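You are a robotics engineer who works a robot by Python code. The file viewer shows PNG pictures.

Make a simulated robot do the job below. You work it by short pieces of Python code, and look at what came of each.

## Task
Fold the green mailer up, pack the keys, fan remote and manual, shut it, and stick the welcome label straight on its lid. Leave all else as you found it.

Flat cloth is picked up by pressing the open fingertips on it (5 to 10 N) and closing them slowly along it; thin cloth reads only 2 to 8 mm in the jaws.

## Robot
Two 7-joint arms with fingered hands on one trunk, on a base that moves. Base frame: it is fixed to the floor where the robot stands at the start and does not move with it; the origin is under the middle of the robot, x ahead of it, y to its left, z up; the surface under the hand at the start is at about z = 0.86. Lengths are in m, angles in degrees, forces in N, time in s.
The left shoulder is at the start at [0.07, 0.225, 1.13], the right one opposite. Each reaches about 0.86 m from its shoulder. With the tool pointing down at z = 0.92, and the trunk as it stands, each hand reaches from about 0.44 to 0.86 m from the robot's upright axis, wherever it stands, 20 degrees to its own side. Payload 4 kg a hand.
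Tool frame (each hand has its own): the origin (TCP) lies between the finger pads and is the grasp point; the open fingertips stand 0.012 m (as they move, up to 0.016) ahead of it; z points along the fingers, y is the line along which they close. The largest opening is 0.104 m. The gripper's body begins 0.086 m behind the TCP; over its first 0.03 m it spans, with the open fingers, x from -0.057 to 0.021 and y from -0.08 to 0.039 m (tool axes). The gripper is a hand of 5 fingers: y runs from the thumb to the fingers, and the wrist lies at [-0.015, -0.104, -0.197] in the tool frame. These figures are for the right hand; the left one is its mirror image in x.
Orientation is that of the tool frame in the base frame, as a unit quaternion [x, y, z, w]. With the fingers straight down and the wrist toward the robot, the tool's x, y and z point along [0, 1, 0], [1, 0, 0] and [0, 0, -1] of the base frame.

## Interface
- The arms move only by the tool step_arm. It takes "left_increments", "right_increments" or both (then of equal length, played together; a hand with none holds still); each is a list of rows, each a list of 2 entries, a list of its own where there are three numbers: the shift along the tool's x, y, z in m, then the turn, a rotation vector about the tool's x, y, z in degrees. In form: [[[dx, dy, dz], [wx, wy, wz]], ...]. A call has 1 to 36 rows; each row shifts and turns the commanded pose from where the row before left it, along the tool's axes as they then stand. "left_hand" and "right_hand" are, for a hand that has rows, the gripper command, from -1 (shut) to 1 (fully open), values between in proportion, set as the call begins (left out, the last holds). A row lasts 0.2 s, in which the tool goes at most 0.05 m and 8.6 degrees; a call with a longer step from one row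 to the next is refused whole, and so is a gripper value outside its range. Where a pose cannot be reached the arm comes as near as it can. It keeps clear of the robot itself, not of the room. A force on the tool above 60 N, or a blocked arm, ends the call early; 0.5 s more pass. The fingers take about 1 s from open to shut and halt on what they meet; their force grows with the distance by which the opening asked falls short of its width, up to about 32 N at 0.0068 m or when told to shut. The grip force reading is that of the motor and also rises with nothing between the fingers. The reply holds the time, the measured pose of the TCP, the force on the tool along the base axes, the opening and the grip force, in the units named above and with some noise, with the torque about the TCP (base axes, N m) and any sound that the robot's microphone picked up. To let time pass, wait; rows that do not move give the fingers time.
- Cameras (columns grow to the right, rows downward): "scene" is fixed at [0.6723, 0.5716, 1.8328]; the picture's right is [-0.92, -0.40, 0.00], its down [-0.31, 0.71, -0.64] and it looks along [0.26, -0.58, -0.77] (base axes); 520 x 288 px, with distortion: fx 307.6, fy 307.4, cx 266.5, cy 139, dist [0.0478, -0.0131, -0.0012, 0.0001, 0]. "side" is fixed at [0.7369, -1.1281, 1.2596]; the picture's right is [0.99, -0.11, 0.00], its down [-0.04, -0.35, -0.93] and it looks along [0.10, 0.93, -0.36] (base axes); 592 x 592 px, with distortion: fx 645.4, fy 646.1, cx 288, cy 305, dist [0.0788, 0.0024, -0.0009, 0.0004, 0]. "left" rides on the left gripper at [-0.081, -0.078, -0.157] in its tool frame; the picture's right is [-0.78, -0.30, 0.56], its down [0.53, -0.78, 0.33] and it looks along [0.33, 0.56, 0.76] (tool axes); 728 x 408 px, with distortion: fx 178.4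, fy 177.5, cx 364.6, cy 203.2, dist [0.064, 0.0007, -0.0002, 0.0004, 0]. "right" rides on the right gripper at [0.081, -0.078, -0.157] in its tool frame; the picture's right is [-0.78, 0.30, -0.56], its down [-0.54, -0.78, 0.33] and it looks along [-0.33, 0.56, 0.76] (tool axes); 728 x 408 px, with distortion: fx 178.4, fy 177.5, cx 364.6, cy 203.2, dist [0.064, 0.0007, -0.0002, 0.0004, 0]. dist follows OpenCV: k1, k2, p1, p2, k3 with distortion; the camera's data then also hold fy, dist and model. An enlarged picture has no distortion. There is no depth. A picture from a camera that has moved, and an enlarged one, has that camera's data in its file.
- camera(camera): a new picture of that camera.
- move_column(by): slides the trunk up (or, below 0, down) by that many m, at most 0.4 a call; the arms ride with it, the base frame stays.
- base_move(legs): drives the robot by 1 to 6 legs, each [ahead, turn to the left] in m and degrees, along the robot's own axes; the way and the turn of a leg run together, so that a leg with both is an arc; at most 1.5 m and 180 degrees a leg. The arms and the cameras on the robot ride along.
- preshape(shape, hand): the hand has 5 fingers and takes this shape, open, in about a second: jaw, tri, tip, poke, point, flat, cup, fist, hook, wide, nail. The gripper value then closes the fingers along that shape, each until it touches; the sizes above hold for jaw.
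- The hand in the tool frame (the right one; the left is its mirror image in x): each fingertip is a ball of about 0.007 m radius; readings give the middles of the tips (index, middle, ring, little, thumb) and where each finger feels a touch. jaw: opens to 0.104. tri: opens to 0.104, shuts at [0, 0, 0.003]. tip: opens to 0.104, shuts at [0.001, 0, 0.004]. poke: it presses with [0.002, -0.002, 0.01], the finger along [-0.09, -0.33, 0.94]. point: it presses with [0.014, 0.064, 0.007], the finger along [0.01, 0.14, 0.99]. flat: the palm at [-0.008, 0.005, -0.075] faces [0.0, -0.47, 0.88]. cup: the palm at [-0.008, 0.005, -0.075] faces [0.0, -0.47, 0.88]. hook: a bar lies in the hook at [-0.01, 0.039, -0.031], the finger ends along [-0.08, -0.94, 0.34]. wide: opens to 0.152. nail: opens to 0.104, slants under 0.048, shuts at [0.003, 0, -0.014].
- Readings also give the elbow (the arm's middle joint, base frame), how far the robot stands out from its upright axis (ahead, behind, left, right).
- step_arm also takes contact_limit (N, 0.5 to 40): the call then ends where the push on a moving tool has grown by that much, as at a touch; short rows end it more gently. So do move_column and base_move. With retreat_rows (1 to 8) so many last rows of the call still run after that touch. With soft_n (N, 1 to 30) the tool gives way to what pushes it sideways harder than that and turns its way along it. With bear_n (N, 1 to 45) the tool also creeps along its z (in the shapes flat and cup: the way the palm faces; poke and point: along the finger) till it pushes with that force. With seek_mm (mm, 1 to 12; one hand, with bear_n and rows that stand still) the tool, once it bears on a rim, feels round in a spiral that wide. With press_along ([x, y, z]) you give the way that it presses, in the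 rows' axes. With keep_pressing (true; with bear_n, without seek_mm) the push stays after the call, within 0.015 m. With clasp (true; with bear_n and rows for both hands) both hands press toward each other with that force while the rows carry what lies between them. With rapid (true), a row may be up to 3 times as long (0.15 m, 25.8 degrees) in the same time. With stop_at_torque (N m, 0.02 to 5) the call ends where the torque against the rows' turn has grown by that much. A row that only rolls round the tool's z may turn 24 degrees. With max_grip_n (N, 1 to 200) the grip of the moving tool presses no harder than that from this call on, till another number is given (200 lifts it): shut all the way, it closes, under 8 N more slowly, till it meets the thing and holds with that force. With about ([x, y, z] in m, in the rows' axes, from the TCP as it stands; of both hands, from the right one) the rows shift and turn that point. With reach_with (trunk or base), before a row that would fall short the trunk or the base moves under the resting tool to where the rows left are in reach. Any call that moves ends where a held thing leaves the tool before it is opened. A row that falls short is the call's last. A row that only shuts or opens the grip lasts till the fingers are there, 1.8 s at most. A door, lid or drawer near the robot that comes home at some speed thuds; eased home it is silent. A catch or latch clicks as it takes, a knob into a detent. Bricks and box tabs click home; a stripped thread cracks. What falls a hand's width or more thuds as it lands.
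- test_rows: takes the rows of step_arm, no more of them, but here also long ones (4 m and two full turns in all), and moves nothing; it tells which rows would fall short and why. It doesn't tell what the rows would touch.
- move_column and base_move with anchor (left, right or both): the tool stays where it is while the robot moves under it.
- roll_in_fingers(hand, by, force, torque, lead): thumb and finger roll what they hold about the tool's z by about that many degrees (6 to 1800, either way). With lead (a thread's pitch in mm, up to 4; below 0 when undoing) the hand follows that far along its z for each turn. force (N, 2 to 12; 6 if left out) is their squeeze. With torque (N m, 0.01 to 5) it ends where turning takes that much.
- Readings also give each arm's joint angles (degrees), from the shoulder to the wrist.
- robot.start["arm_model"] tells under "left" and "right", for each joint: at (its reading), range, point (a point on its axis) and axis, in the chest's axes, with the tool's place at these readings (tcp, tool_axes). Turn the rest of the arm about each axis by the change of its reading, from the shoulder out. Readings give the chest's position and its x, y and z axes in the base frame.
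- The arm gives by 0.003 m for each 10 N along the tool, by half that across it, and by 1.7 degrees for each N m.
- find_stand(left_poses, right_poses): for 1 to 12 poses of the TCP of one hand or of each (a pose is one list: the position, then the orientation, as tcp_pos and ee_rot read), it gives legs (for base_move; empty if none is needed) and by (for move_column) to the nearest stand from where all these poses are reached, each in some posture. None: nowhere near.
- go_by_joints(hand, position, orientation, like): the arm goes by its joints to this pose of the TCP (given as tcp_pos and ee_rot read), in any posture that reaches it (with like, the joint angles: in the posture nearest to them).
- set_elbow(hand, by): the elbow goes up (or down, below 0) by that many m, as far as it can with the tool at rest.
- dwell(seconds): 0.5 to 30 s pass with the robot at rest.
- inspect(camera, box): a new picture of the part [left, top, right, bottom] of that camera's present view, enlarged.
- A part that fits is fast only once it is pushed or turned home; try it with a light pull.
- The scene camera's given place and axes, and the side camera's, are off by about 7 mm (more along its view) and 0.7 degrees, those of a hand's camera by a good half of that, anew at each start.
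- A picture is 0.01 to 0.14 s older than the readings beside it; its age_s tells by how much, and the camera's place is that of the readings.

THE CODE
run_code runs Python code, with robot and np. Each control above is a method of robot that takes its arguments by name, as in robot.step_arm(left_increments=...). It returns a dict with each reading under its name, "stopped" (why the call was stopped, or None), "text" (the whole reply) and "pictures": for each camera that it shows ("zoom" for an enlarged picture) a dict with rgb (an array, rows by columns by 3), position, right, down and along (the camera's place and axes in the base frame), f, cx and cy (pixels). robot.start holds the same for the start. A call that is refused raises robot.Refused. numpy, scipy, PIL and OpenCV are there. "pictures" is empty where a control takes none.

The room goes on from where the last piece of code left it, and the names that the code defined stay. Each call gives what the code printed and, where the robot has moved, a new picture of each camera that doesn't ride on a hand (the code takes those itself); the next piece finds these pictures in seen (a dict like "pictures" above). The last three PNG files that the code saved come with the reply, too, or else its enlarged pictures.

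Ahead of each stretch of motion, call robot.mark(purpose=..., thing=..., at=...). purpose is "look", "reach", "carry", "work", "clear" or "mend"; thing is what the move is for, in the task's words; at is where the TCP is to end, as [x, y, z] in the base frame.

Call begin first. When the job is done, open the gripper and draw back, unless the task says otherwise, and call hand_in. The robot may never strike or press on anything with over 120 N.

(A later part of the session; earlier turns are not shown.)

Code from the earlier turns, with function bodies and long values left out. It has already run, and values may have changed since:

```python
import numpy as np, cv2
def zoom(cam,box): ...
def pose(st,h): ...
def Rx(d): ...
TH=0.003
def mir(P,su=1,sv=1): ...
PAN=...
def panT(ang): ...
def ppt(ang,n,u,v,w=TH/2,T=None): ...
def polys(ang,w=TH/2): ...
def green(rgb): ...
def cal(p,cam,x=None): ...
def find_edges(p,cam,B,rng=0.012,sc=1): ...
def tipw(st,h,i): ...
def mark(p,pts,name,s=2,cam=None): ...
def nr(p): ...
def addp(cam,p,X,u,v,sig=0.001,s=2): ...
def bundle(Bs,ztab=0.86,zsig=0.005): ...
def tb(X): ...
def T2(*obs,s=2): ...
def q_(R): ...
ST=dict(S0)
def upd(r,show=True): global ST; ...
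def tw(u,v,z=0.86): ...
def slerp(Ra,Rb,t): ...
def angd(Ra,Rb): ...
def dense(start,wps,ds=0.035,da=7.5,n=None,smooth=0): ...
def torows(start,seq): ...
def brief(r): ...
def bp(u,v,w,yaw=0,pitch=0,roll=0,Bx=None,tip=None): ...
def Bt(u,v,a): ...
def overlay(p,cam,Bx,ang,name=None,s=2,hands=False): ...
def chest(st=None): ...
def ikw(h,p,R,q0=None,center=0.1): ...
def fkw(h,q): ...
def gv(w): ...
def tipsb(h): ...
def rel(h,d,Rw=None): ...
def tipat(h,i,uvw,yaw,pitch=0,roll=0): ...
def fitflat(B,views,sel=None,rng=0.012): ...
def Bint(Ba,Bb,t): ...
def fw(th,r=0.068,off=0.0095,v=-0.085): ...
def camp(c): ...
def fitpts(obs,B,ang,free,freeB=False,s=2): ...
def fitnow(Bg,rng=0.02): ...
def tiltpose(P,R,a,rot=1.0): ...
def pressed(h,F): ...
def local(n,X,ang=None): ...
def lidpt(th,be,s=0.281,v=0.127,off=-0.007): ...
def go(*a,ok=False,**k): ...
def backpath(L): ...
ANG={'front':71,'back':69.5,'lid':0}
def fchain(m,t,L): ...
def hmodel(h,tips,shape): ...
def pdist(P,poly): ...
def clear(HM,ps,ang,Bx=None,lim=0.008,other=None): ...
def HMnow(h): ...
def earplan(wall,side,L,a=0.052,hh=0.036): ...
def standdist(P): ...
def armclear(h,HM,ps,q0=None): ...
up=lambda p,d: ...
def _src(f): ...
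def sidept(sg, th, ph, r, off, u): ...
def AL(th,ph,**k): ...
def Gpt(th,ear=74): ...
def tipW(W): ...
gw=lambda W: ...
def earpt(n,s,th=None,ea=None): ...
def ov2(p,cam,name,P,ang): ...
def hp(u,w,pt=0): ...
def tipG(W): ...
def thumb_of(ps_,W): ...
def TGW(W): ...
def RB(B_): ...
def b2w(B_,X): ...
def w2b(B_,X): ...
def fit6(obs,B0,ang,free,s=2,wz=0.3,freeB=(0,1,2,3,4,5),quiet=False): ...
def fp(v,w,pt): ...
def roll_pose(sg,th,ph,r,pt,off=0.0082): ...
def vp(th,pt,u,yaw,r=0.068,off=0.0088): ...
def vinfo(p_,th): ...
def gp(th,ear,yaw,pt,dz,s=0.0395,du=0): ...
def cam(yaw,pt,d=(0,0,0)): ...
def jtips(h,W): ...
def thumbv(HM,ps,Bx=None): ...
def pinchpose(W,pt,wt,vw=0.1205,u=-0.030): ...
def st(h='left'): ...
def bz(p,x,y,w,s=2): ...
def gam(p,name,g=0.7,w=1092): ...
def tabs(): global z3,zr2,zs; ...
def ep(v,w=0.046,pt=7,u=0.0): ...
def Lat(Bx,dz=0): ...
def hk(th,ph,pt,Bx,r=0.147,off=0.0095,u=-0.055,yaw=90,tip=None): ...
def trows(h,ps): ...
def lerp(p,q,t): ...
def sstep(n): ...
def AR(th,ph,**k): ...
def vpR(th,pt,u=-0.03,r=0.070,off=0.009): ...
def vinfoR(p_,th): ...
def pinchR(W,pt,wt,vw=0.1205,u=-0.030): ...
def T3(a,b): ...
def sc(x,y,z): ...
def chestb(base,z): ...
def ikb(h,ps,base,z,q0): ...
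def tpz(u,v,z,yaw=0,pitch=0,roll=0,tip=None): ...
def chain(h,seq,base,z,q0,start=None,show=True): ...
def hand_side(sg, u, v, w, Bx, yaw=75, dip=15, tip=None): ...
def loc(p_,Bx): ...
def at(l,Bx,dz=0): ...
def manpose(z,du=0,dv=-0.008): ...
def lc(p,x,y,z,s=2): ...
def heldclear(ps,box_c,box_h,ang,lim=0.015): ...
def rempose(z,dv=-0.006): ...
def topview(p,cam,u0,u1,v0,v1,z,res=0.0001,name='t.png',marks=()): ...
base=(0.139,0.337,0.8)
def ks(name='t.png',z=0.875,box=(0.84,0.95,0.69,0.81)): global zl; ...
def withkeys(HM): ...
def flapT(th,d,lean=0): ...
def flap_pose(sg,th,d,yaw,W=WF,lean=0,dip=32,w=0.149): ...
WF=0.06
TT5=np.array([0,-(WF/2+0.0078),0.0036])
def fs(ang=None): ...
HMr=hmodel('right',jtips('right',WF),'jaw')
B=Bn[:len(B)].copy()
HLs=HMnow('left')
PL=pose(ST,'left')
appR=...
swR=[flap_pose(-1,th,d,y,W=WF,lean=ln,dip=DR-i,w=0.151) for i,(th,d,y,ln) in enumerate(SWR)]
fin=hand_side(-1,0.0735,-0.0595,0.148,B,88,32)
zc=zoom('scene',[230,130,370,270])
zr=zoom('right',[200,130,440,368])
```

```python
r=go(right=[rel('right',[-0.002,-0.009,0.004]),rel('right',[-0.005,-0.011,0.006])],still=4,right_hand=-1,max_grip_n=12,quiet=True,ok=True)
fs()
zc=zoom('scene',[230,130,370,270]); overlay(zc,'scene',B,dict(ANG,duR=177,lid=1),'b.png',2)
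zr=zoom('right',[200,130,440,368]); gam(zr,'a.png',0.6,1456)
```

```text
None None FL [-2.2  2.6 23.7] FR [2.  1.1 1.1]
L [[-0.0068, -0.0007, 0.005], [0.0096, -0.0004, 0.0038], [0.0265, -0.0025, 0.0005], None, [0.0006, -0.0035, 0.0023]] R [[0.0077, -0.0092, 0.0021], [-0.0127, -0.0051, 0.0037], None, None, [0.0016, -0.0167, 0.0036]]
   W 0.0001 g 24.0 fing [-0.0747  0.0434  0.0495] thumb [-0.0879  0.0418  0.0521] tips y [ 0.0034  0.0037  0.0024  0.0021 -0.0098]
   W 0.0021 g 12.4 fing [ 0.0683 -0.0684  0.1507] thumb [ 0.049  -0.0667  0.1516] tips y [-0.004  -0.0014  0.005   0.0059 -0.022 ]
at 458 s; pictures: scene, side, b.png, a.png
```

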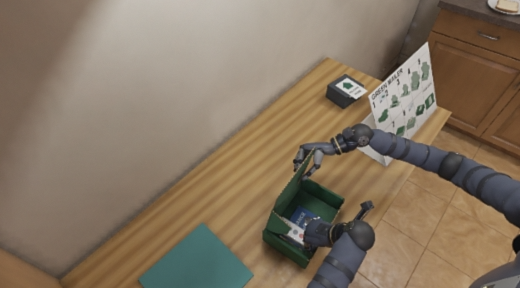

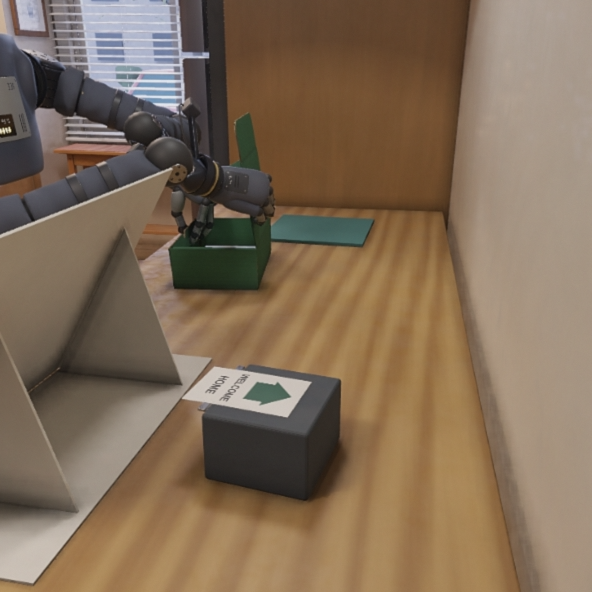

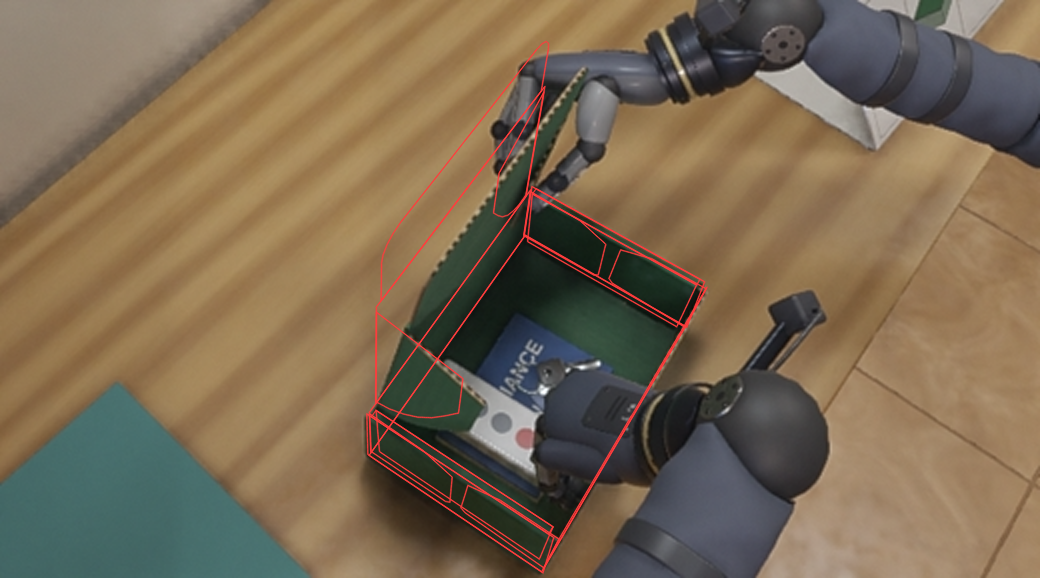

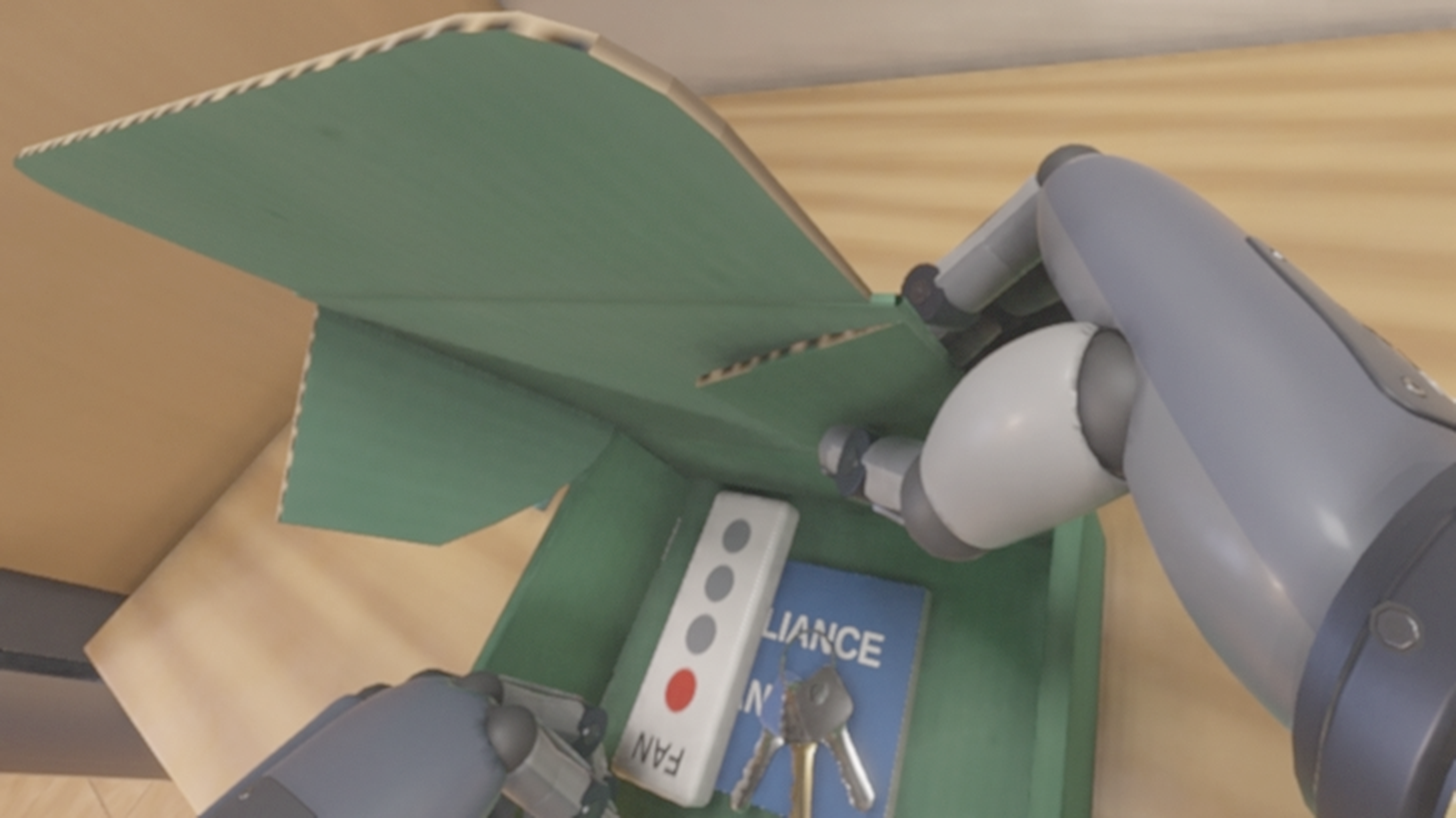

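```python
A2=dict(ANG,duR=95,lid=3)
# panel frames in the (u,w) plane
def lidpts(al,be):
    a=dict(A2,lid=al,tuck=be); T=panT(a)
    return [ppt(a,'tuck',x,0,w,T)[[0,2]] for x,w in ((0.302,0),(0.371,0),(0.371,TH),(0.302,TH))]
print('closed',np.round(lidpts(90,90),4)); print('flat',np.round(lidpts(90,0),4))
for w in (0,TH): print('front top',ppt(A2,'front',-0.152,0.03,w).round(4),'spine',[ppt(A2,'spL',0,v,w).round(4) for v in sorted(set(p[1] for p in PAN['spL'][3]))])
TFl6=jtips('left',0.06)[:2].mean(0); print(TFl6)
HM6=hmodel('left',jtips('left',0.06),'jaw')
for yaw in (-90,-80):
  for pit in (20,30,40,50):
    p=bp(-0.01,0.1205,0.0865,yaw,pit,tip=TFl6); q,e,m,el=ikw('left',*p,q0=[50,42,-46,86,68,-55,0]); T=w2b(B,p[0]+jtips('left',0.06)@p[1].T)
    N,C,rr=HM6; X=w2b(B,p[0]+C@p[1].T); k=X[:,2]>0.08
    print(yaw,pit,np.round(q),round(e,4),round(m),tb(el).round(2),'min v',(X[k,1]-rr[k]).min().round(4),'thumb',T[4].round(3),'ring',T[2].round(3))
```

```text
closed [[-0.074   0.078 ]
 [-0.0746  0.009 ]
 [-0.0716  0.009 ]
 [-0.071   0.078 ]]
flat [[-0.0725  0.0795]
 [-0.1415  0.0801]
 [-0.1415  0.0771]
 [-0.0726  0.0765]]
front top [-0.0829  0.03    0.0765] spine [array([0.    , 0.119 , 0.0795]), array([0.    , 0.113 , 0.0795])]
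front top [-0.0799  0.03    0.0767] spine [array([0.    , 0.119 , 0.0765]), array([0.    , 0.113 , 0.0765])]
[0.0025 0.037  0.0047]
-90 20 [ 45.  43. -43.  91. 105. -68. -58.] 0.0 47 [ 0.13  0.49 -0.17] min v 0.1079 thumb [-0.012  0.191  0.062] ring [0.015 0.121 0.09 ]
-90 30 [ 39.  41. -37.  88. 113. -67. -68.] 0.0 48 [ 0.11  0.48 -0.19] min v 0.111 thumb [-0.012  0.186  0.05 ] ring [0.015 0.121 0.09 ]
-90 40 [ 33.  39. -32.  84. 120. -68. -77.] 0.0 44 [ 0.1   0.47 -0.21] min v 0.1133 thumb [-0.012  0.179  0.039] ring [0.015 0.122 0.09 ]
-90 50 [ 29.  34. -27.  78. 127. -71. -85.] 0.0 37 [ 0.1   0.45 -0.23] min v 0.1133 thumb [-0.013  0.17   0.03 ] ring [0.015 0.123 0.09 ]
-80 20 [ 42.  47. -43. 100.  99. -58. -46.] 0.0 44 [ 0.1   0.5  -0.17] min v 0.1094 thumb [-0.025  0.19   0.062] ring [0.015 0.125 0.09 ]
-80 30 [ 34.  46. -37.  98. 108. -54. -58.] 0.0 46 [ 0.08  0.5  -0.19] min v 0.1122 thumb [-0.024  0.185  0.05 ] ring [0.015 0.126 0.09 ]
-80 40 [ 27.  43. -31.  94. 118. -54. -71.] 0.0 46 [ 0.07  0.48 -0.21] min v 0.1122 thumb [-0.023  0.177  0.039] ring [0.014 0.126 0.09 ]
-80 50 [ 21.  37. -24.  89. 125. -57. -82.] 0.0 39 [ 0.06  0.45 -0.24] min v 0.1122 thumb [-0.021  0.169  0.03 ] ring [0.014 0.127 0.09 ]
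at 458 s; pictures: none, as the robot has not moved
```

```python
from scipy.optimize import brentq
def tuckT(al,be,b,off=0.0073):
    a=dict(A2,lid=al,tuck=be); return ppt(a,'tuck',0.302+b,0,-off)[[0,2]]
E=ppt(A2,'front',-0.152,0.03,0)[[0,2]]
def gapE(al,be):
    P=lidpts(al,be); t=(P[2]-P[3])/0.069; n=(P[0]-P[3])/TH
    return -(E-P[3])@n,(E-P[3])@t
for be in (0,10,20,30,40,50,60,70,80,85,90,95):
    try:
        al=brentq(lambda x:gapE(x,be)[0],55,93); print(be,round(al,1),'edge at b',round(gapE(al,be)[1],3),'T',tuckT(al,be,0.055).round(4),tuckT(al,be,0.048).round(4))
    except Exception as e: print(be,e)
for al,be in ((66,75),(63,85),(61,95),(60,100),(60,105),(62,105),(64,105),(66,105),(68,104),(70,103),(75,100),(80,97)):
    P=lidpts(al,be); print(al,be,'tip outer',P[1].round(4),'inner',P[2].round(4),'T',tuckT(al,be,0.048).round(4),tuckT(al,be,0.042).round(4),'K',P[0].round(3))
```

```text
0 90.0 edge at b 0.01 T [-0.1275  0.0871] [-0.1205  0.0871]
10 89.4 edge at b 0.011 T [-0.1282  0.0798] [-0.1213  0.0809]
20 88.7 edge at b 0.011 T [-0.1275  0.0727] [-0.1208  0.0749]
30 87.9 edge at b 0.013 T [-0.1253  0.0661] [-0.1191  0.0693]
40 86.9 edge at b 0.014 T [-0.1217  0.0606] [-0.1161  0.0648]
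50 85.6 edge at b 0.017 T [-0.1171  0.0568] [-0.1121  0.0617]
60 83.8 edge at b 0.021 T [-0.1114  0.0554] [-0.1073  0.061 ]
70 81.0 edge at b 0.028 T [-0.1052  0.0579] [-0.1018  0.064 ]
80 76.4 edge at b 0.04 T [-0.0985  0.0668] [-0.0957  0.0732]
85 72.9 edge at b 0.049 T [-0.0948  0.0747] [-0.0921  0.0812]
90 68.4 edge at b 0.06 T [-0.0904  0.0854] [-0.0877  0.0919]
95 62.9 edge at b 0.075 T [-0.0847  0.0988] [-0.082   0.1053]
66 75 tip outer [-0.1041  0.0866] inner [-0.1018  0.0847] T [-0.0964  0.1075] [-0.0925  0.1121] K [-0.06  0.14]
63 85 tip outer [-0.0939  0.0886] inner [-0.0914  0.087 ] T [-0.0888  0.1102] [-0.0856  0.1153] K [-0.057  0.147]
61 95 tip outer [-0.0831  0.0884] inner [-0.0803  0.0872] T [-0.081   0.1105] [-0.0785  0.116 ] K [-0.054  0.151]
60 100 tip outer [-0.0774  0.0887] inner [-0.0745  0.0877] T [-0.0768  0.1109] [-0.0747  0.1166] K [-0.053  0.153]
60 105 tip outer [-0.0717  0.0867] inner [-0.0688  0.0859] T [-0.0731  0.1089] [-0.0715  0.1147] K [-0.053  0.153]
62 105 tip outer [-0.0719  0.0815] inner [-0.069   0.0808] T [-0.0741  0.1037] [-0.0727  0.1095] K [-0.056  0.149]
64 105 tip outer [-0.072   0.0763] inner [-0.0691  0.0757] T [-0.075   0.0983] [-0.0738  0.1042] K [-0.058  0.144]
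66 105 tip outer [-0.0719  0.0711] inner [-0.0689  0.0706] T [-0.0756  0.093 ] [-0.0746  0.0989] K [-0.061  0.139]
68 104 tip outer [-0.0728  0.0661] inner [-0.0698  0.0656] T [-0.0769  0.0879] [-0.076   0.0939] K [-0.063  0.134]
70 103 tip outer [-0.0735  0.061 ] inner [-0.0706  0.0606] T [-0.078   0.0828] [-0.0773  0.0887] K [-0.065  0.129]
75 100 tip outer [-0.0752  0.0482] inner [-0.0722  0.048 ] T [-0.0804  0.0698] [-0.0799  0.0758] K [-0.069  0.117]
80 97 tip outer [-0.0757  0.0353] inner [-0.0727  0.0351] T [-0.0817  0.0567] [-0.0814  0.0626] K [-0.072  0.104]
at 458 s; pictures: none, as the robot has not moved
```

```python
WL=0.104; TTL=jtips('right',WL)[4]; HMrL=hmodel('right',jtips('right',WL),'jaw'); print(TTL)
VT=-0.015
def lp(al,be,b,pit,yaw=20,off=0.0073): T=tuckT(al,be,b,off); return bp(T[0],VT,T[1],yaw,pit,tip=TTL)
PH1=[(0,0,8),(10,3,9),(20,4,10),(30,4,11),(40,4,12),(50,4,14),(60,4,16),(70,4,18),(80,3,20),(87,3,21)]
PH2=[(89,15,22),(88,30,23),(86,45,25),(84,60,26),(80,70,26),(74,79,25),(68,87,24),(63,95,22),(61,101,21),(61,105,20),(65,105,20)]
q=[50,40,-50,90,70,-70,-30]
pL=bp(-0.005,0.1215,0.0865,-90,33,tip=TFl6)
for al,be,pit in PH1+PH2:
    p=lp(al,be,0.055 if be<75 else 0.05,pit); q,e,m,el=ikb('right',p,base,1.2,q)
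    print(al,be,np.round(q).astype(int),round(e,3),round(m),tb(el).round(2),clear(HMrL,p,dict(A2,lid=al,tuck=be),lim=0.012,other=(HM6,pL)),'|L',clear(HM6,pL,dict(A2,lid=al,tuck=be),lim=0.005))
chain('left',[('rim',pL)],base,1.2,[39,41,-37,88,113,-67,-68]);
```

```text
[ 0.    -0.06   0.002]
0 0 [ 82  10 -49  70  48 -82  21] 0.0 33 [0.54 0.08 1.17] thumb3-tuck:-1 thumb2-tuck:2 |L middle3-spL:0 index3-spL:1 middle3-outL:1 index3-outL:2 middle3-inL:4 ring3-spL:4 index3-inL:4
10 3 [ 80  14 -49  83  48 -86  28] 0.0 29 [0.53 0.05 1.15] thumb3-tuck:-1 thumb2-tuck:6 |L middle3-spL:0 index3-spL:1 middle3-outL:1 index3-outL:2 middle3-inL:4 ring3-spL:4 index3-inL:4
20 4 [ 78  18 -51  94  49 -87  34] 0.0 28 [0.53 0.03 1.15] thumb3-tuck:-1 thumb2-tuck:8 |L middle3-spL:0 index3-spL:1 middle3-outL:1 index3-outL:2 middle3-inL:4 ring3-spL:4 index3-inL:4
30 4 [ 77  23 -54 103  49 -88  40] 0.0 27 [0.52 0.01 1.14] thumb3-tuck:-1 thumb2-tuck:11 |L middle3-spL:0 index3-spL:1 middle3-outL:1 index3-outL:2 middle3-inL:4 ring3-spL:4 index3-inL:4
40 4 [ 75  26 -56 112  48 -87  46] 0.0 28 [ 0.51 -0.01  1.13] thumb3-tuck:-1 |L middle3-spL:0 index3-spL:1 middle3-outL:1 index3-outL:2 middle3-inL:4 ring3-spL:4 index3-inL:4 middle2-duL:5
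50 4 [ 72  30 -59 120  44 -86  51] 0.0 24 [ 0.5  -0.03  1.12] thumb3-tuck:-1 |L middle3-spL:0 index3-spL:1 middle3-outL:1 index3-outL:2 middle3-inL:4 middle2-duL:4 ring3-spL:4 index3-inL:4 middle3-duL:5
60 4 [ 68  32 -61 126  38 -85  55] 0.0 18 [ 0.49 -0.04  1.1 ] thumb3-tuck:-1 |L middle3-spL:0 index3-spL:1 middle3-outL:1 index3-outL:2 middle2-duL:4 middle3-inL:4 middle3-duL:4 ring3-spL:4 index3-inL:4
70 4 [ 63  34 -64 131  31 -83  58] 0.0 13 [ 0.47 -0.05  1.08] thumb3-tuck:-1 |L middle3-spL:0 index3-spL:1 middle3-outL:1 index3-outL:2 middle2-duL:3 middle3-duL:4 middle3-inL:4 ring3-spL:4 index3-inL:4 middle2-lid:5
80 3 [ 58  36 -68 133  22 -80  60] 0.0 11 [ 0.45 -0.06  1.06] thumb3-tuck:-1 |L middle3-spL:0 index3-spL:1 middle3-outL:1 index3-outL:2 middle3-inL:4 ring3-spL:4 index3-inL:4 middle3-duL:4
87 3 [ 54  37 -70 133  16 -77  61] 0.0 11 [ 0.44 -0.07  1.05] thumb3-tuck:-1 |L middle3-spL:0 index3-spL:1 middle3-outL:1 index3-outL:2 middle3-inL:4 ring3-spL:4 index3-inL:4
89 15 [ 51  38 -71 133  12 -75  62] 0.0 11 [ 0.43 -0.07  1.04] thumb3-tuck:-1 |L middle3-spL:0 index3-spL:1 middle3-outL:1 index3-outL:2 middle3-inL:4 ring3-spL:4 index3-inL:4
88 30 [ 50  38 -72 132   9 -73  63] 0.0 12 [ 0.43 -0.07  1.03] thumb3-tuck:-1 |L middle3-spL:0 index3-spL:1 middle3-outL:1 index3-outL:2 middle3-inL:4 ring3-spL:4 index3-inL:4
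86 45 [ 49  39 -73 131   5 -70  64] 0.0 13 [ 0.42 -0.08  1.03] thumb3-tuck:-1 |L middle3-spL:0 index3-spL:1 middle3-outL:1 index3-outL:2 middle3-inL:4 ring3-spL:4 index3-inL:4
84 60 [ 48  39 -73 130   4 -68  64] 0.0 14 [ 0.42 -0.08  1.02] thumb3-tuck:-1 middle3-lid:10 index3-lid:10 |L middle3-spL:0 index3-spL:1 middle3-outL:1 index3-outL:2 middle3-inL:4 ring3-spL:4 index3-inL:4 middle3-duL:5 index3-duL:5
80 70 [ 49  39 -72 129   5 -68  63] 0.0 15 [ 0.42 -0.07  1.03] thumb3-tuck:-1 index3-lid:11 middle3-lid:12 |L middle3-spL:0 index3-spL:1 middle3-outL:1 index3-outL:2 middle3-inL:4 ring3-spL:4 index3-inL:4 middle3-duL:4
74 79 [ 52  38 -71 128  10 -70  62] 0.0 16 [ 0.43 -0.07  1.04] thumb3-tuck:-1 thumb3-front:7 |L middle3-spL:0 index3-spL:1 middle3-outL:1 index3-outL:2 middle3-inL:4 middle3-duL:4 ring3-spL:4 index3-inL:4 middle2-duL:4
68 87 [ 55  37 -70 128  15 -71  60] 0.0 16 [ 0.44 -0.07  1.05] thumb3-tuck:-1 thumb3-front:10 |L middle3-spL:0 index3-spL:1 middle3-outL:1 index3-outL:2 middle2-duL:3 middle3-duL:4 middle3-inL:4 ring3-spL:4 index3-inL:4 middle2-lid:5
63 95 [ 58  36 -69 126  20 -72  59] 0.0 18 [ 0.45 -0.06  1.06] thumb3-tuck:-1 thumb2-tuck:11 |L middle3-spL:0 index3-spL:1 middle3-outL:1 index3-outL:2 middle2-duL:3 middle3-inL:4 middle3-duL:4 ring3-spL:4 index3-inL:4
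61 101 [ 59  35 -69 124  22 -72  58] 0.0 20 [ 0.46 -0.06  1.06] thumb3-tuck:-1 thumb2-tuck:9 |L middle3-spL:0 index3-spL:1 middle3-outL:1 index3-outL:2 middle2-duL:4 middle3-inL:4 middle3-duL:4 ring3-spL:4 index3-inL:4
61 105 [ 59  35 -69 123  23 -72  57] 0.0 21 [ 0.46 -0.06  1.06] thumb3-tuck:-1 thumb2-tuck:7 |L middle3-spL:0 index3-spL:1 middle3-outL:1 index3-outL:2 middle2-duL:4 middle3-inL:4 middle3-duL:4 ring3-spL:4 index3-inL:4
65 105 [ 58  35 -69 123  21 -71  58] 0.0 21 [ 0.46 -0.06  1.06] thumb3-tuck:-1 thumb2-tuck:6 thumb1-tuck:9 thumb3-front:10 thumb2-lid:10 thumb1-lid:11 |L middle3-spL:0 index3-spL:1 middle3-outL:1 index3-outL:2 middle2-duL:3 middle3-inL:4 middle3-duL:4 ring3-spL:4 index3-inL:4
   l rim [ 37  41 -35  86 116 -68 -71] err 0.0 margin 47 elbow [0.37 0.77 1.01]
at 458 s; pictures: none, as the robot has not moved
```

```python
YW=30
def lp(al,be,b,pit,yaw=YW,off=0.0073): T=tuckT(al,be,b,off); return bp(T[0],VT,T[1],yaw,pit,tip=TTL)
backR=[flap_pose(-1,142,0.050,89,W=WF,lean=0.004,w=0.151),flap_pose(-1,118,0.051,90,W=WF,lean=0.003,w=0.151),flap_pose(-1,98,0.051,90,W=WF,lean=0.003,w=0.151),flap_pose(-1,75,0.052,86,W=WF,lean=0.003,w=0.153,dip=34)]
upR=[hand_side(-1,0.04,-0.152,0.185,B,76,44,tip=TT5),hand_side(-1,0.07,-0.148,0.24,B,62,56,tip=TT5)]
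seq=backR+dense(backR[-1],upR,0.04,8.2,smooth=2)
q=ST['right_joint angles']
for p in seq:
    q,e,m,el=ikw('right',*p,q0=q); print('%.3f'%armclear('right',HMr,p,q0=q)[0],round(m),clear(HMr,p,A2,lim=0.012,other=(HLs,PL)),end=' | ')
robot.mark(purpose='reach',thing='tuck flap of the mailer lid',at=[float(x) for x in lp(0,0,0.055,8)[0]])
r=go(right=seq,left=[rel('left',[0,0,z]) for z in (0,0,0,0,0.005,0.010,0.0145)],ds=0.05,da=8.5,right_hand=gv(WF),quiet=True,ok=True)
print(); fs()
zc=zoom('scene',[230,130,370,270]); overlay(zc,'scene',B,A2,'b.png',2)
pl=robot.camera(camera='left')['pictures']['left']; overlay(pl,'left',B,A2,'a.png',2)
zs=zoom('side',[160,100,330,300]); overlay(zs,'side',B,A2,'c.png',2)
```

```text
0.093 53 thumb2-duR:-9 thumb3-duR:3 thumb1-duR:3 | 0.081 53 thumb3-duR:-8 thumb2-duR:-3 | 0.068 53 thumb3-duR:-3 | 0.063 52  | 0.082 48  | 0.106 46  | 0.130 46  | 0.149 38  | 
None None FL [-1.6 -0.2  0.8] FR [ 0.1 -1.1  0.4]
L [[-0.0061, -0.0003, 0.0049], [0.0096, -0.0009, 0.0021], [0.0269, -0.0014, 0.0009], None, [0.0002, -0.0037, 0.0015]] R None
   W 0.0001 g 23.8 fing [-0.0749  0.0429  0.0506] thumb [-0.089   0.0415  0.0539] tips y [ 0.0045  0.0045  0.0038  0.0021 -0.0098]
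   W 0.0594 g 0.0 fing [ 0.1324 -0.1844  0.2375] thumb [ 0.0665 -0.1475  0.2395] tips y [ 0.0367  0.0379  0.0364  0.0399 -0.0382]
at 461 s; pictures: scene, side, b.png, a.png, c.png
```

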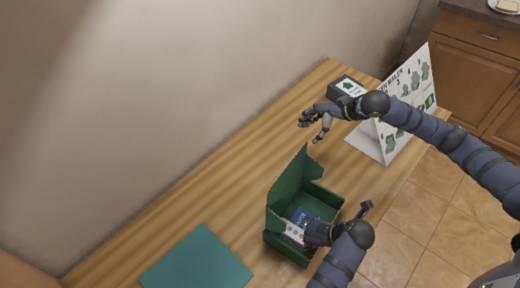

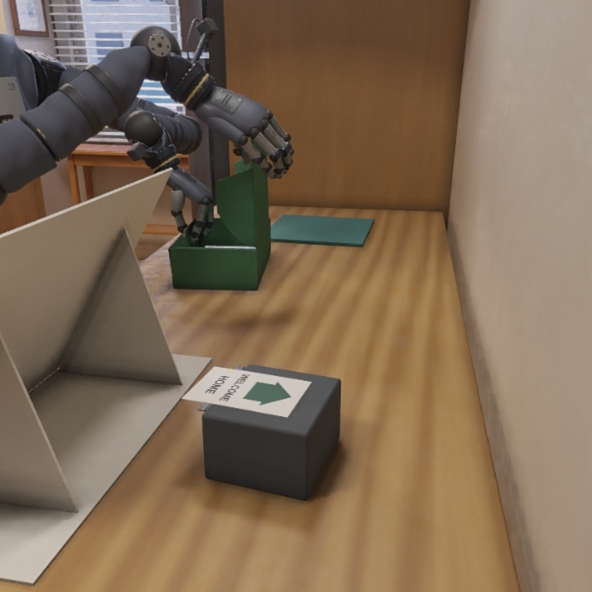

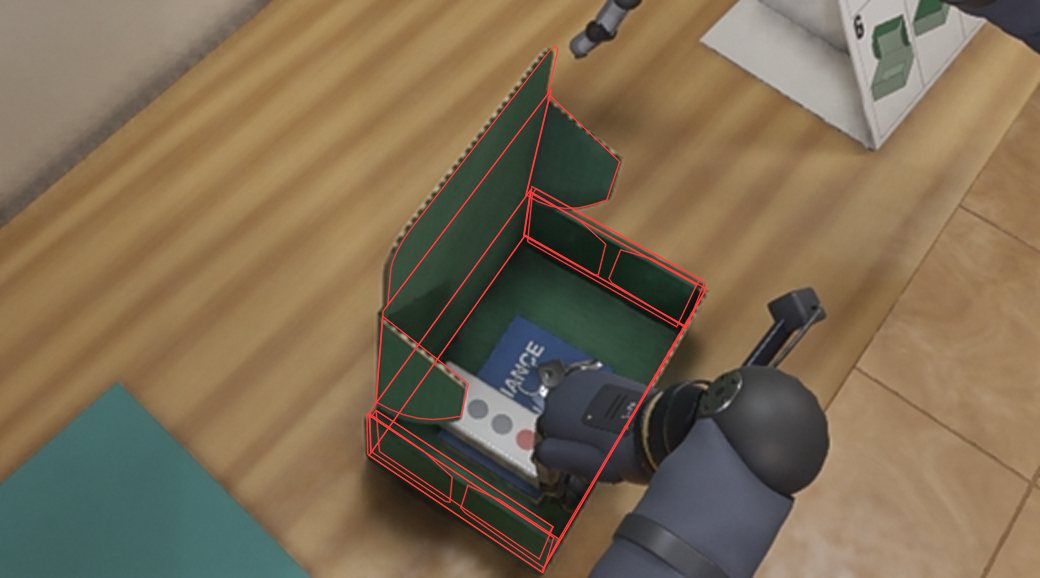

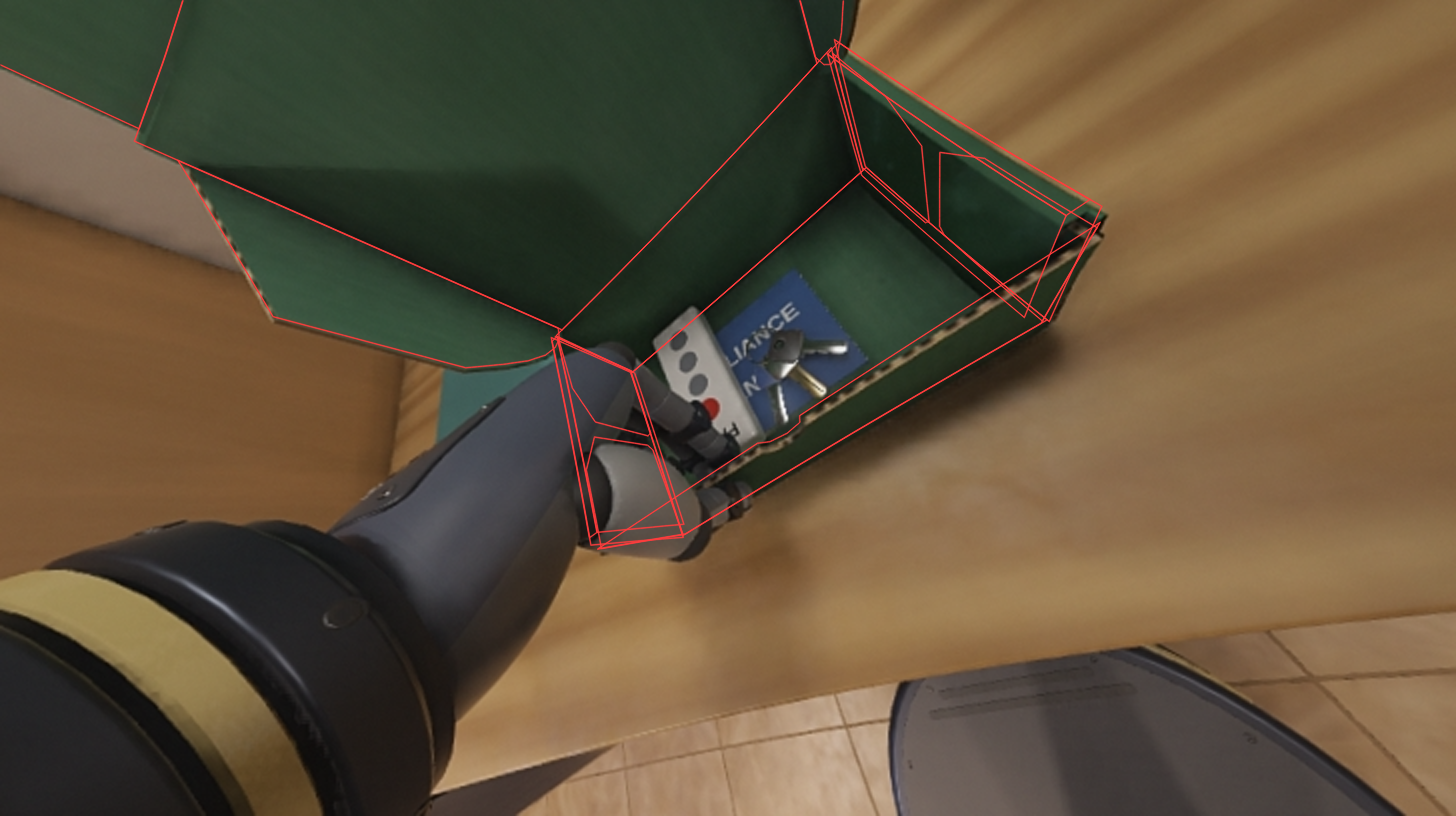

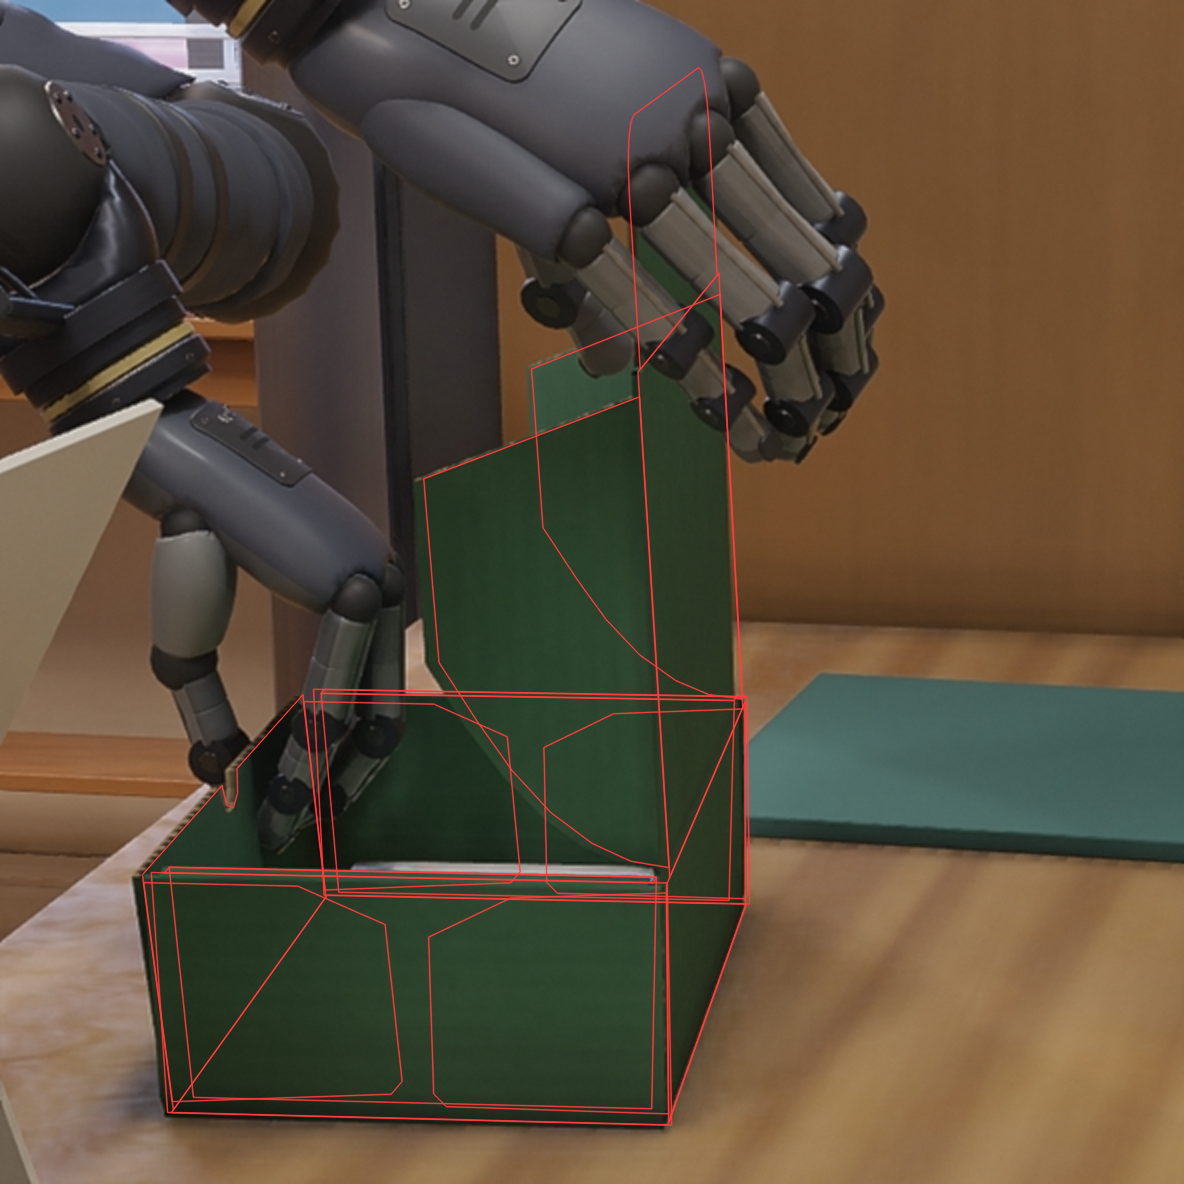

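```python
obs=[('side',zs,(166,1114),'floor',-0.0768,-0.121,0),('side',zs,(668,1126),'floor',0.0768,-0.121,0),('side',zs,(747,905),'floor',0.078,0.119,0),
('side',zs,(635,371),'lid',0.302,-0.1083,TH/2),('side',zs,(414,481),'duR',0.2725,-0.1743,TH/2),('side',zs,(425,663),'duR',0.218,-0.1743,TH/2),('side',zs,(528,368),'duL',0.2725,0.1743,TH/2),
('left',pl,(272,320),'duL',0.2725,0.1743,TH/2),('left',pl,(465,371),'duL',0.218,0.1743,TH/2),('left',pl,(137,143),'lid',0.302,0.1083,TH/2),('left',pl,(1102,233),'front',-0.152,-0.1165,TH/2),
('scene',zc,(621,159),'duR',0.2725,-0.1743,TH/2),('scene',zc,(611,199),'duR',0.218,-0.1743,TH/2),('scene',zc,(467,381),'duL',0.2725,0.1743,TH/2),('scene',zc,(463,420),'duL',0.218,0.1743,TH/2),('scene',zc,(704,289),'front',-0.152,-0.1165,TH/2)]
a,Bn=fit6(obs,B,A2,['duL','duR','lid','front'],freeB=(0,1,3)); print(w2b(B,Bn[:3]),Bn[3]-B[3])
A2.update(duL=a['duL'],duR=a['duR'],lid=a['lid'],front=a['front']); ANG.update(A2)
pL0=bp(-0.012,0.1225,0.095,-90,33,tip=TFl6)
wl=[rel('left',[0,0,0.004]),rel('left',[-0.004,0.003,0.04]),bp(-0.08,0.09,0.118,-22,2),bp(-0.055,0.155,0.105,-58,18),bp(-0.02,0.135,0.105,-84,30,tip=TFl6),pL0]
sl=wl[:2]+dense(wl[1],wl[2:],0.04,8.2,smooth=2)
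wr=[hand_side(-1,0.088,-0.125,0.272,B,50,68,tip=TTL),bp(0.088,-0.07,0.282,36,8,tip=TTL),bp(0.082,VT,0.282,YW,8,tip=TTL)]
sr=dense(pose(ST,'right'),wr,0.04,8.2,smooth=2)
print(len(sl),len(sr))
for p in sl: print(w2b(B,p[0]).round(3),clear(HM6,p,A2,lim=0.012))
for p in sr: print(w2b(B,p[0]+p[1]@TTL).round(3),clear(HMrL,p,A2,lim=0.015))
chain('left',list(zip('abcdef',wl)),base,1.2,ST['left_joint angles'],start=pose(ST,'left'));
```

```text
{'duL': 93.2, 'duR': 91.0, 'lid': 3.0, 'front': 86.4} [  0.749    0.1194   0.86   -10.7475   0.       0.    ] res mm [0.6 2.1 0.3 0.7 0.6 1.7 0.1 0.4 0.9 1.7 1.9 1.1 1.4 2.2 2.5 2.  0. ]
[-0.0012  0.0019  0.    ] -0.1352660656411171
14 13
[-0.079  0.041  0.059] 
[-0.083  0.044  0.095] 
[-0.082  0.061  0.103] 
[-0.081  0.078  0.111] 
[-0.078  0.093  0.115] 
[-0.073  0.107  0.115] 
[-0.068  0.12   0.112] 
[-0.063  0.134  0.109] 
[-0.058  0.146  0.106] 
[-0.051  0.155  0.103] 
[-0.044  0.16   0.099] 
[-0.036  0.164  0.095] 
[-0.026  0.164  0.089] 
[-0.014  0.156  0.079] middle3-spL:9 index3-spL:9 middle3-outL:10 index3-outL:10 middle3-inL:12
[ 0.066 -0.132  0.256] 
[ 0.082 -0.123  0.267] 
[ 0.084 -0.119  0.271] thumb3-tuck:12
[ 0.08  -0.113  0.272] thumb3-tuck:6 thumb2-tuck:14
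[ 0.078 -0.107  0.272] thumb3-tuck:0 thumb2-tuck:8
[ 0.076 -0.101  0.272] thumb3-tuck:-2 thumb2-tuck:4
[ 0.076 -0.096  0.273] thumb3-tuck:-3 thumb2-tuck:0
[ 0.076 -0.091  0.274] thumb3-tuck:-2 thumb2-tuck:0
[ 0.078 -0.086  0.276] thumb3-tuck:-0 thumb2-tuck:2
[ 0.081 -0.081  0.278] thumb3-tuck:3 thumb2-tuck:5
[ 0.084 -0.073  0.28 ] thumb3-tuck:6 thumb2-tuck:9
[ 0.086 -0.054  0.282] thumb3-tuck:8 thumb2-tuck:11
[ 0.082 -0.015  0.282] thumb3-tuck:4 thumb2-tuck:7
   l a [ 74  22 -88 114  44 -94  93] err 0.0 margin 21 elbow [0.51 0.67 1.12]
   l b [ 85  23 -92 117  53 -92  97] err 0.0 margin 23 elbow [0.51 0.68 1.17]
   l c [ 89  38 -95 128  48 -76  79] err 0.0 margin 16 elbow [0.47 0.76 1.2 ]
   l d [  93   64 -109  123   66  -21   18] err 0.0 margin 14 elbow [0.36 0.85 1.2 ]
   l e [ 62  60 -76  98 140 -43 -77] err 0.0 margin 24 elbow [0.37 0.84 1.12]
   l f [ 55  52 -67  88 139 -53 -82] err 0.0 margin 25 elbow [0.38 0.82 1.08]
at 461 s; pictures: none, as the robot has not moved
```

```python
B=np.array(B,float); B[:2]=(B[:2]+Bn[:2])/2
def dtip(start,wps,tip,ds=0.04,da=8.2,smooth=2):
    tip=np.array(tip); f=lambda p:(p[0]+p[1]@tip,p[1]); g=lambda p:(p[0]-p[1]@tip,p[1])
    return [g(p) for p in dense(f(start),[f(w) for w in wps],ds,da,smooth=smooth)]
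pL0=bp(-0.012,0.1225,0.095,-90,33,tip=TFl6)
wl=[rel('left',[0,0,0.004]),rel('left',[-0.002,0.002,0.04]),bp(-0.065,0.085,0.112,-30,-4),bp(-0.05,0.135,0.108,-68,0),bp(-0.025,0.128,0.105,-88,15,tip=TFl6),pL0]
sl=wl[:2]+dense(wl[1],wl[2:],0.04,8.2,smooth=2)
wr=[hand_side(-1,0.088,-0.13,0.268,B,52,66,tip=TTL),bp(0.090,-0.08,0.282,38,8,tip=TTL),bp(0.082,VT,0.282,YW,8,tip=TTL)]
sr=dtip(pose(ST,'right'),wr,TTL)
print(len(sl),len(sr))
print([clear(HM6,p,A2,lim=0.012) for p in sl]); print([clear(HMrL,p,A2,lim=0.012) for p in sr])
chain('left',list(zip('abcdef',wl)),base,1.2,ST['left_joint angles'],start=pose(ST,'left'));
print(trows('left',sl).split('\n')[0],trows('right',sr).split('\n')[0])
```

```text
16 13
['', '', '', '', 'little1-duL:10 little2-duL:10', 'little1-duL:3 little2-duL:3 little3-duL:6', 'little1-duL:-1 little2-duL:-1 little3-duL:1', 'little1-duL:-4 little2-duL:-4 little3-duL:-2 ring1-duL:9 ring2-duL:10', 'little1-duL:-4 little2-duL:-4 little3-duL:-3 ring1-duL:7 ring2-duL:7', 'little2-duL:-3 little1-duL:-2 little3-duL:-2 ring1-duL:6 ring2-duL:6', 'little2-duL:1 little3-duL:2 little1-duL:3 ring1-duL:5 ring2-duL:5', 'ring1-duL:5 ring2-duL:5 little2-duL:7 little3-duL:8 little1-duL:11', 'ring2-duL:10 ring1-duL:10', '', '', 'middle3-spL:9 index3-spL:9 middle3-outL:10 index3-outL:10 middle3-inL:12']
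['', '', '', '', '', 'thumb3-tuck:11', 'thumb3-tuck:11', 'thumb3-tuck:11', 'thumb3-tuck:11', 'thumb3-tuck:12', 'thumb3-tuck:11', 'thumb3-tuck:8 thumb2-tuck:11', 'thumb3-tuck:4 thumb2-tuck:7']
   l a [ 74  22 -88 114  44 -94  93] err 0.0 margin 21 elbow [0.51 0.67 1.12]
   l b [ 85  23 -92 116  53 -92  97] err 0.0 margin 23 elbow [0.52 0.68 1.17]
   l c [ 88  38 -92 120  58 -71  63] err 0.0 margin 24 elbow [0.48 0.75 1.19]
   l d [ 87  51 -93 113  87 -49  -2] err 0.0 margin 24 elbow [0.42 0.81 1.19]
   l e [ 74  56 -82  99 122 -50 -57] err 0.0 margin 34 elbow [0.4  0.83 1.15]
   l f [ 55  52 -66  88 138 -54 -81] err 0.0 margin 26 elbow [0.38 0.82 1.08]
every row is in reach every row is in reach
at 461 s; pictures: scene, side
```

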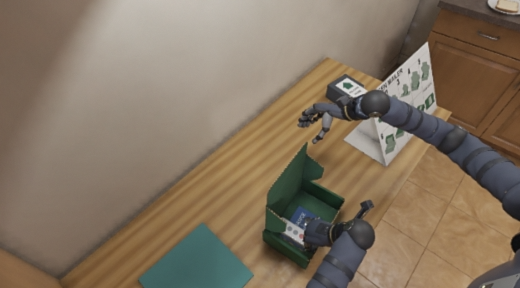

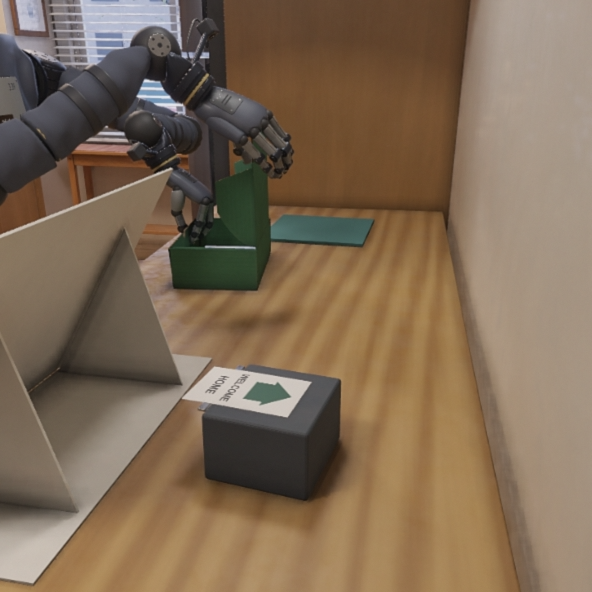

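```python
wl=[rel('left',[0,0,0.004]),rel('left',[-0.003,0.002,0.04]),bp(-0.084,0.09,0.11,-30,-4),bp(-0.072,0.145,0.106,-68,3),bp(-0.032,0.132,0.104,-88,19,tip=TFl6),pL0]
sl=wl[:2]+dense(wl[1],wl[2:],0.04,8.2,smooth=2)
cl=[clear(HM6,p,A2,lim=0.010) for p in sl]; print(cl)
assert not any('duL' in c for c in cl)
r=go(left=sl,right=sr,ds=0.05,da=8.5,left_hand=gv(0.06),right_hand=1,quiet=True,ok=True)
fs(); print(ST['left_joint angles'],tb(np.array(ST['left_elbow']))); print(tipsb('left').round(4))
zc=zoom('scene',[230,130,370,270]); overlay(zc,'scene',B,A2,'b.png',2)
zl=zoom('left',[290,150,450,310]); overlay(zl,'left',B,A2,'a.png',2)
```

```text
['', '', '', '', '', '', '', '', '', '', '', '', '', '', '', 'middle3-spL:9 index3-spL:9 middle3-outL:10']
None None FL [-0.8 -0.5  0.8] FR [-0.   0.1  0.5]
L None R None
   W 0.0583 g 0.1 fing [-0.0109  0.1227  0.0939] thumb [-0.0146  0.1872  0.0542] tips y [ 0.0375  0.0369  0.0379  0.0386 -0.0386]
   W 0.0994 g 0.0 fing [0.1886 0.0424 0.2965] thumb [ 0.0858 -0.0148  0.2817] tips y [ 0.0583  0.0584  0.0601  0.0569 -0.0602]
[48.9, 50.0, -56.7, 88.6, 131.4, -56.2, -77.1] [0.3802 0.8143 1.0589]
[[-0.0196  0.1224  0.0942]
 [-0.0023  0.1229  0.0936]
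 [ 0.0146  0.1248  0.0982]
 [ 0.0296  0.1308  0.1087]
 [-0.0146  0.1872  0.0542]]
at 466 s; pictures: scene, side, b.png, a.png
```

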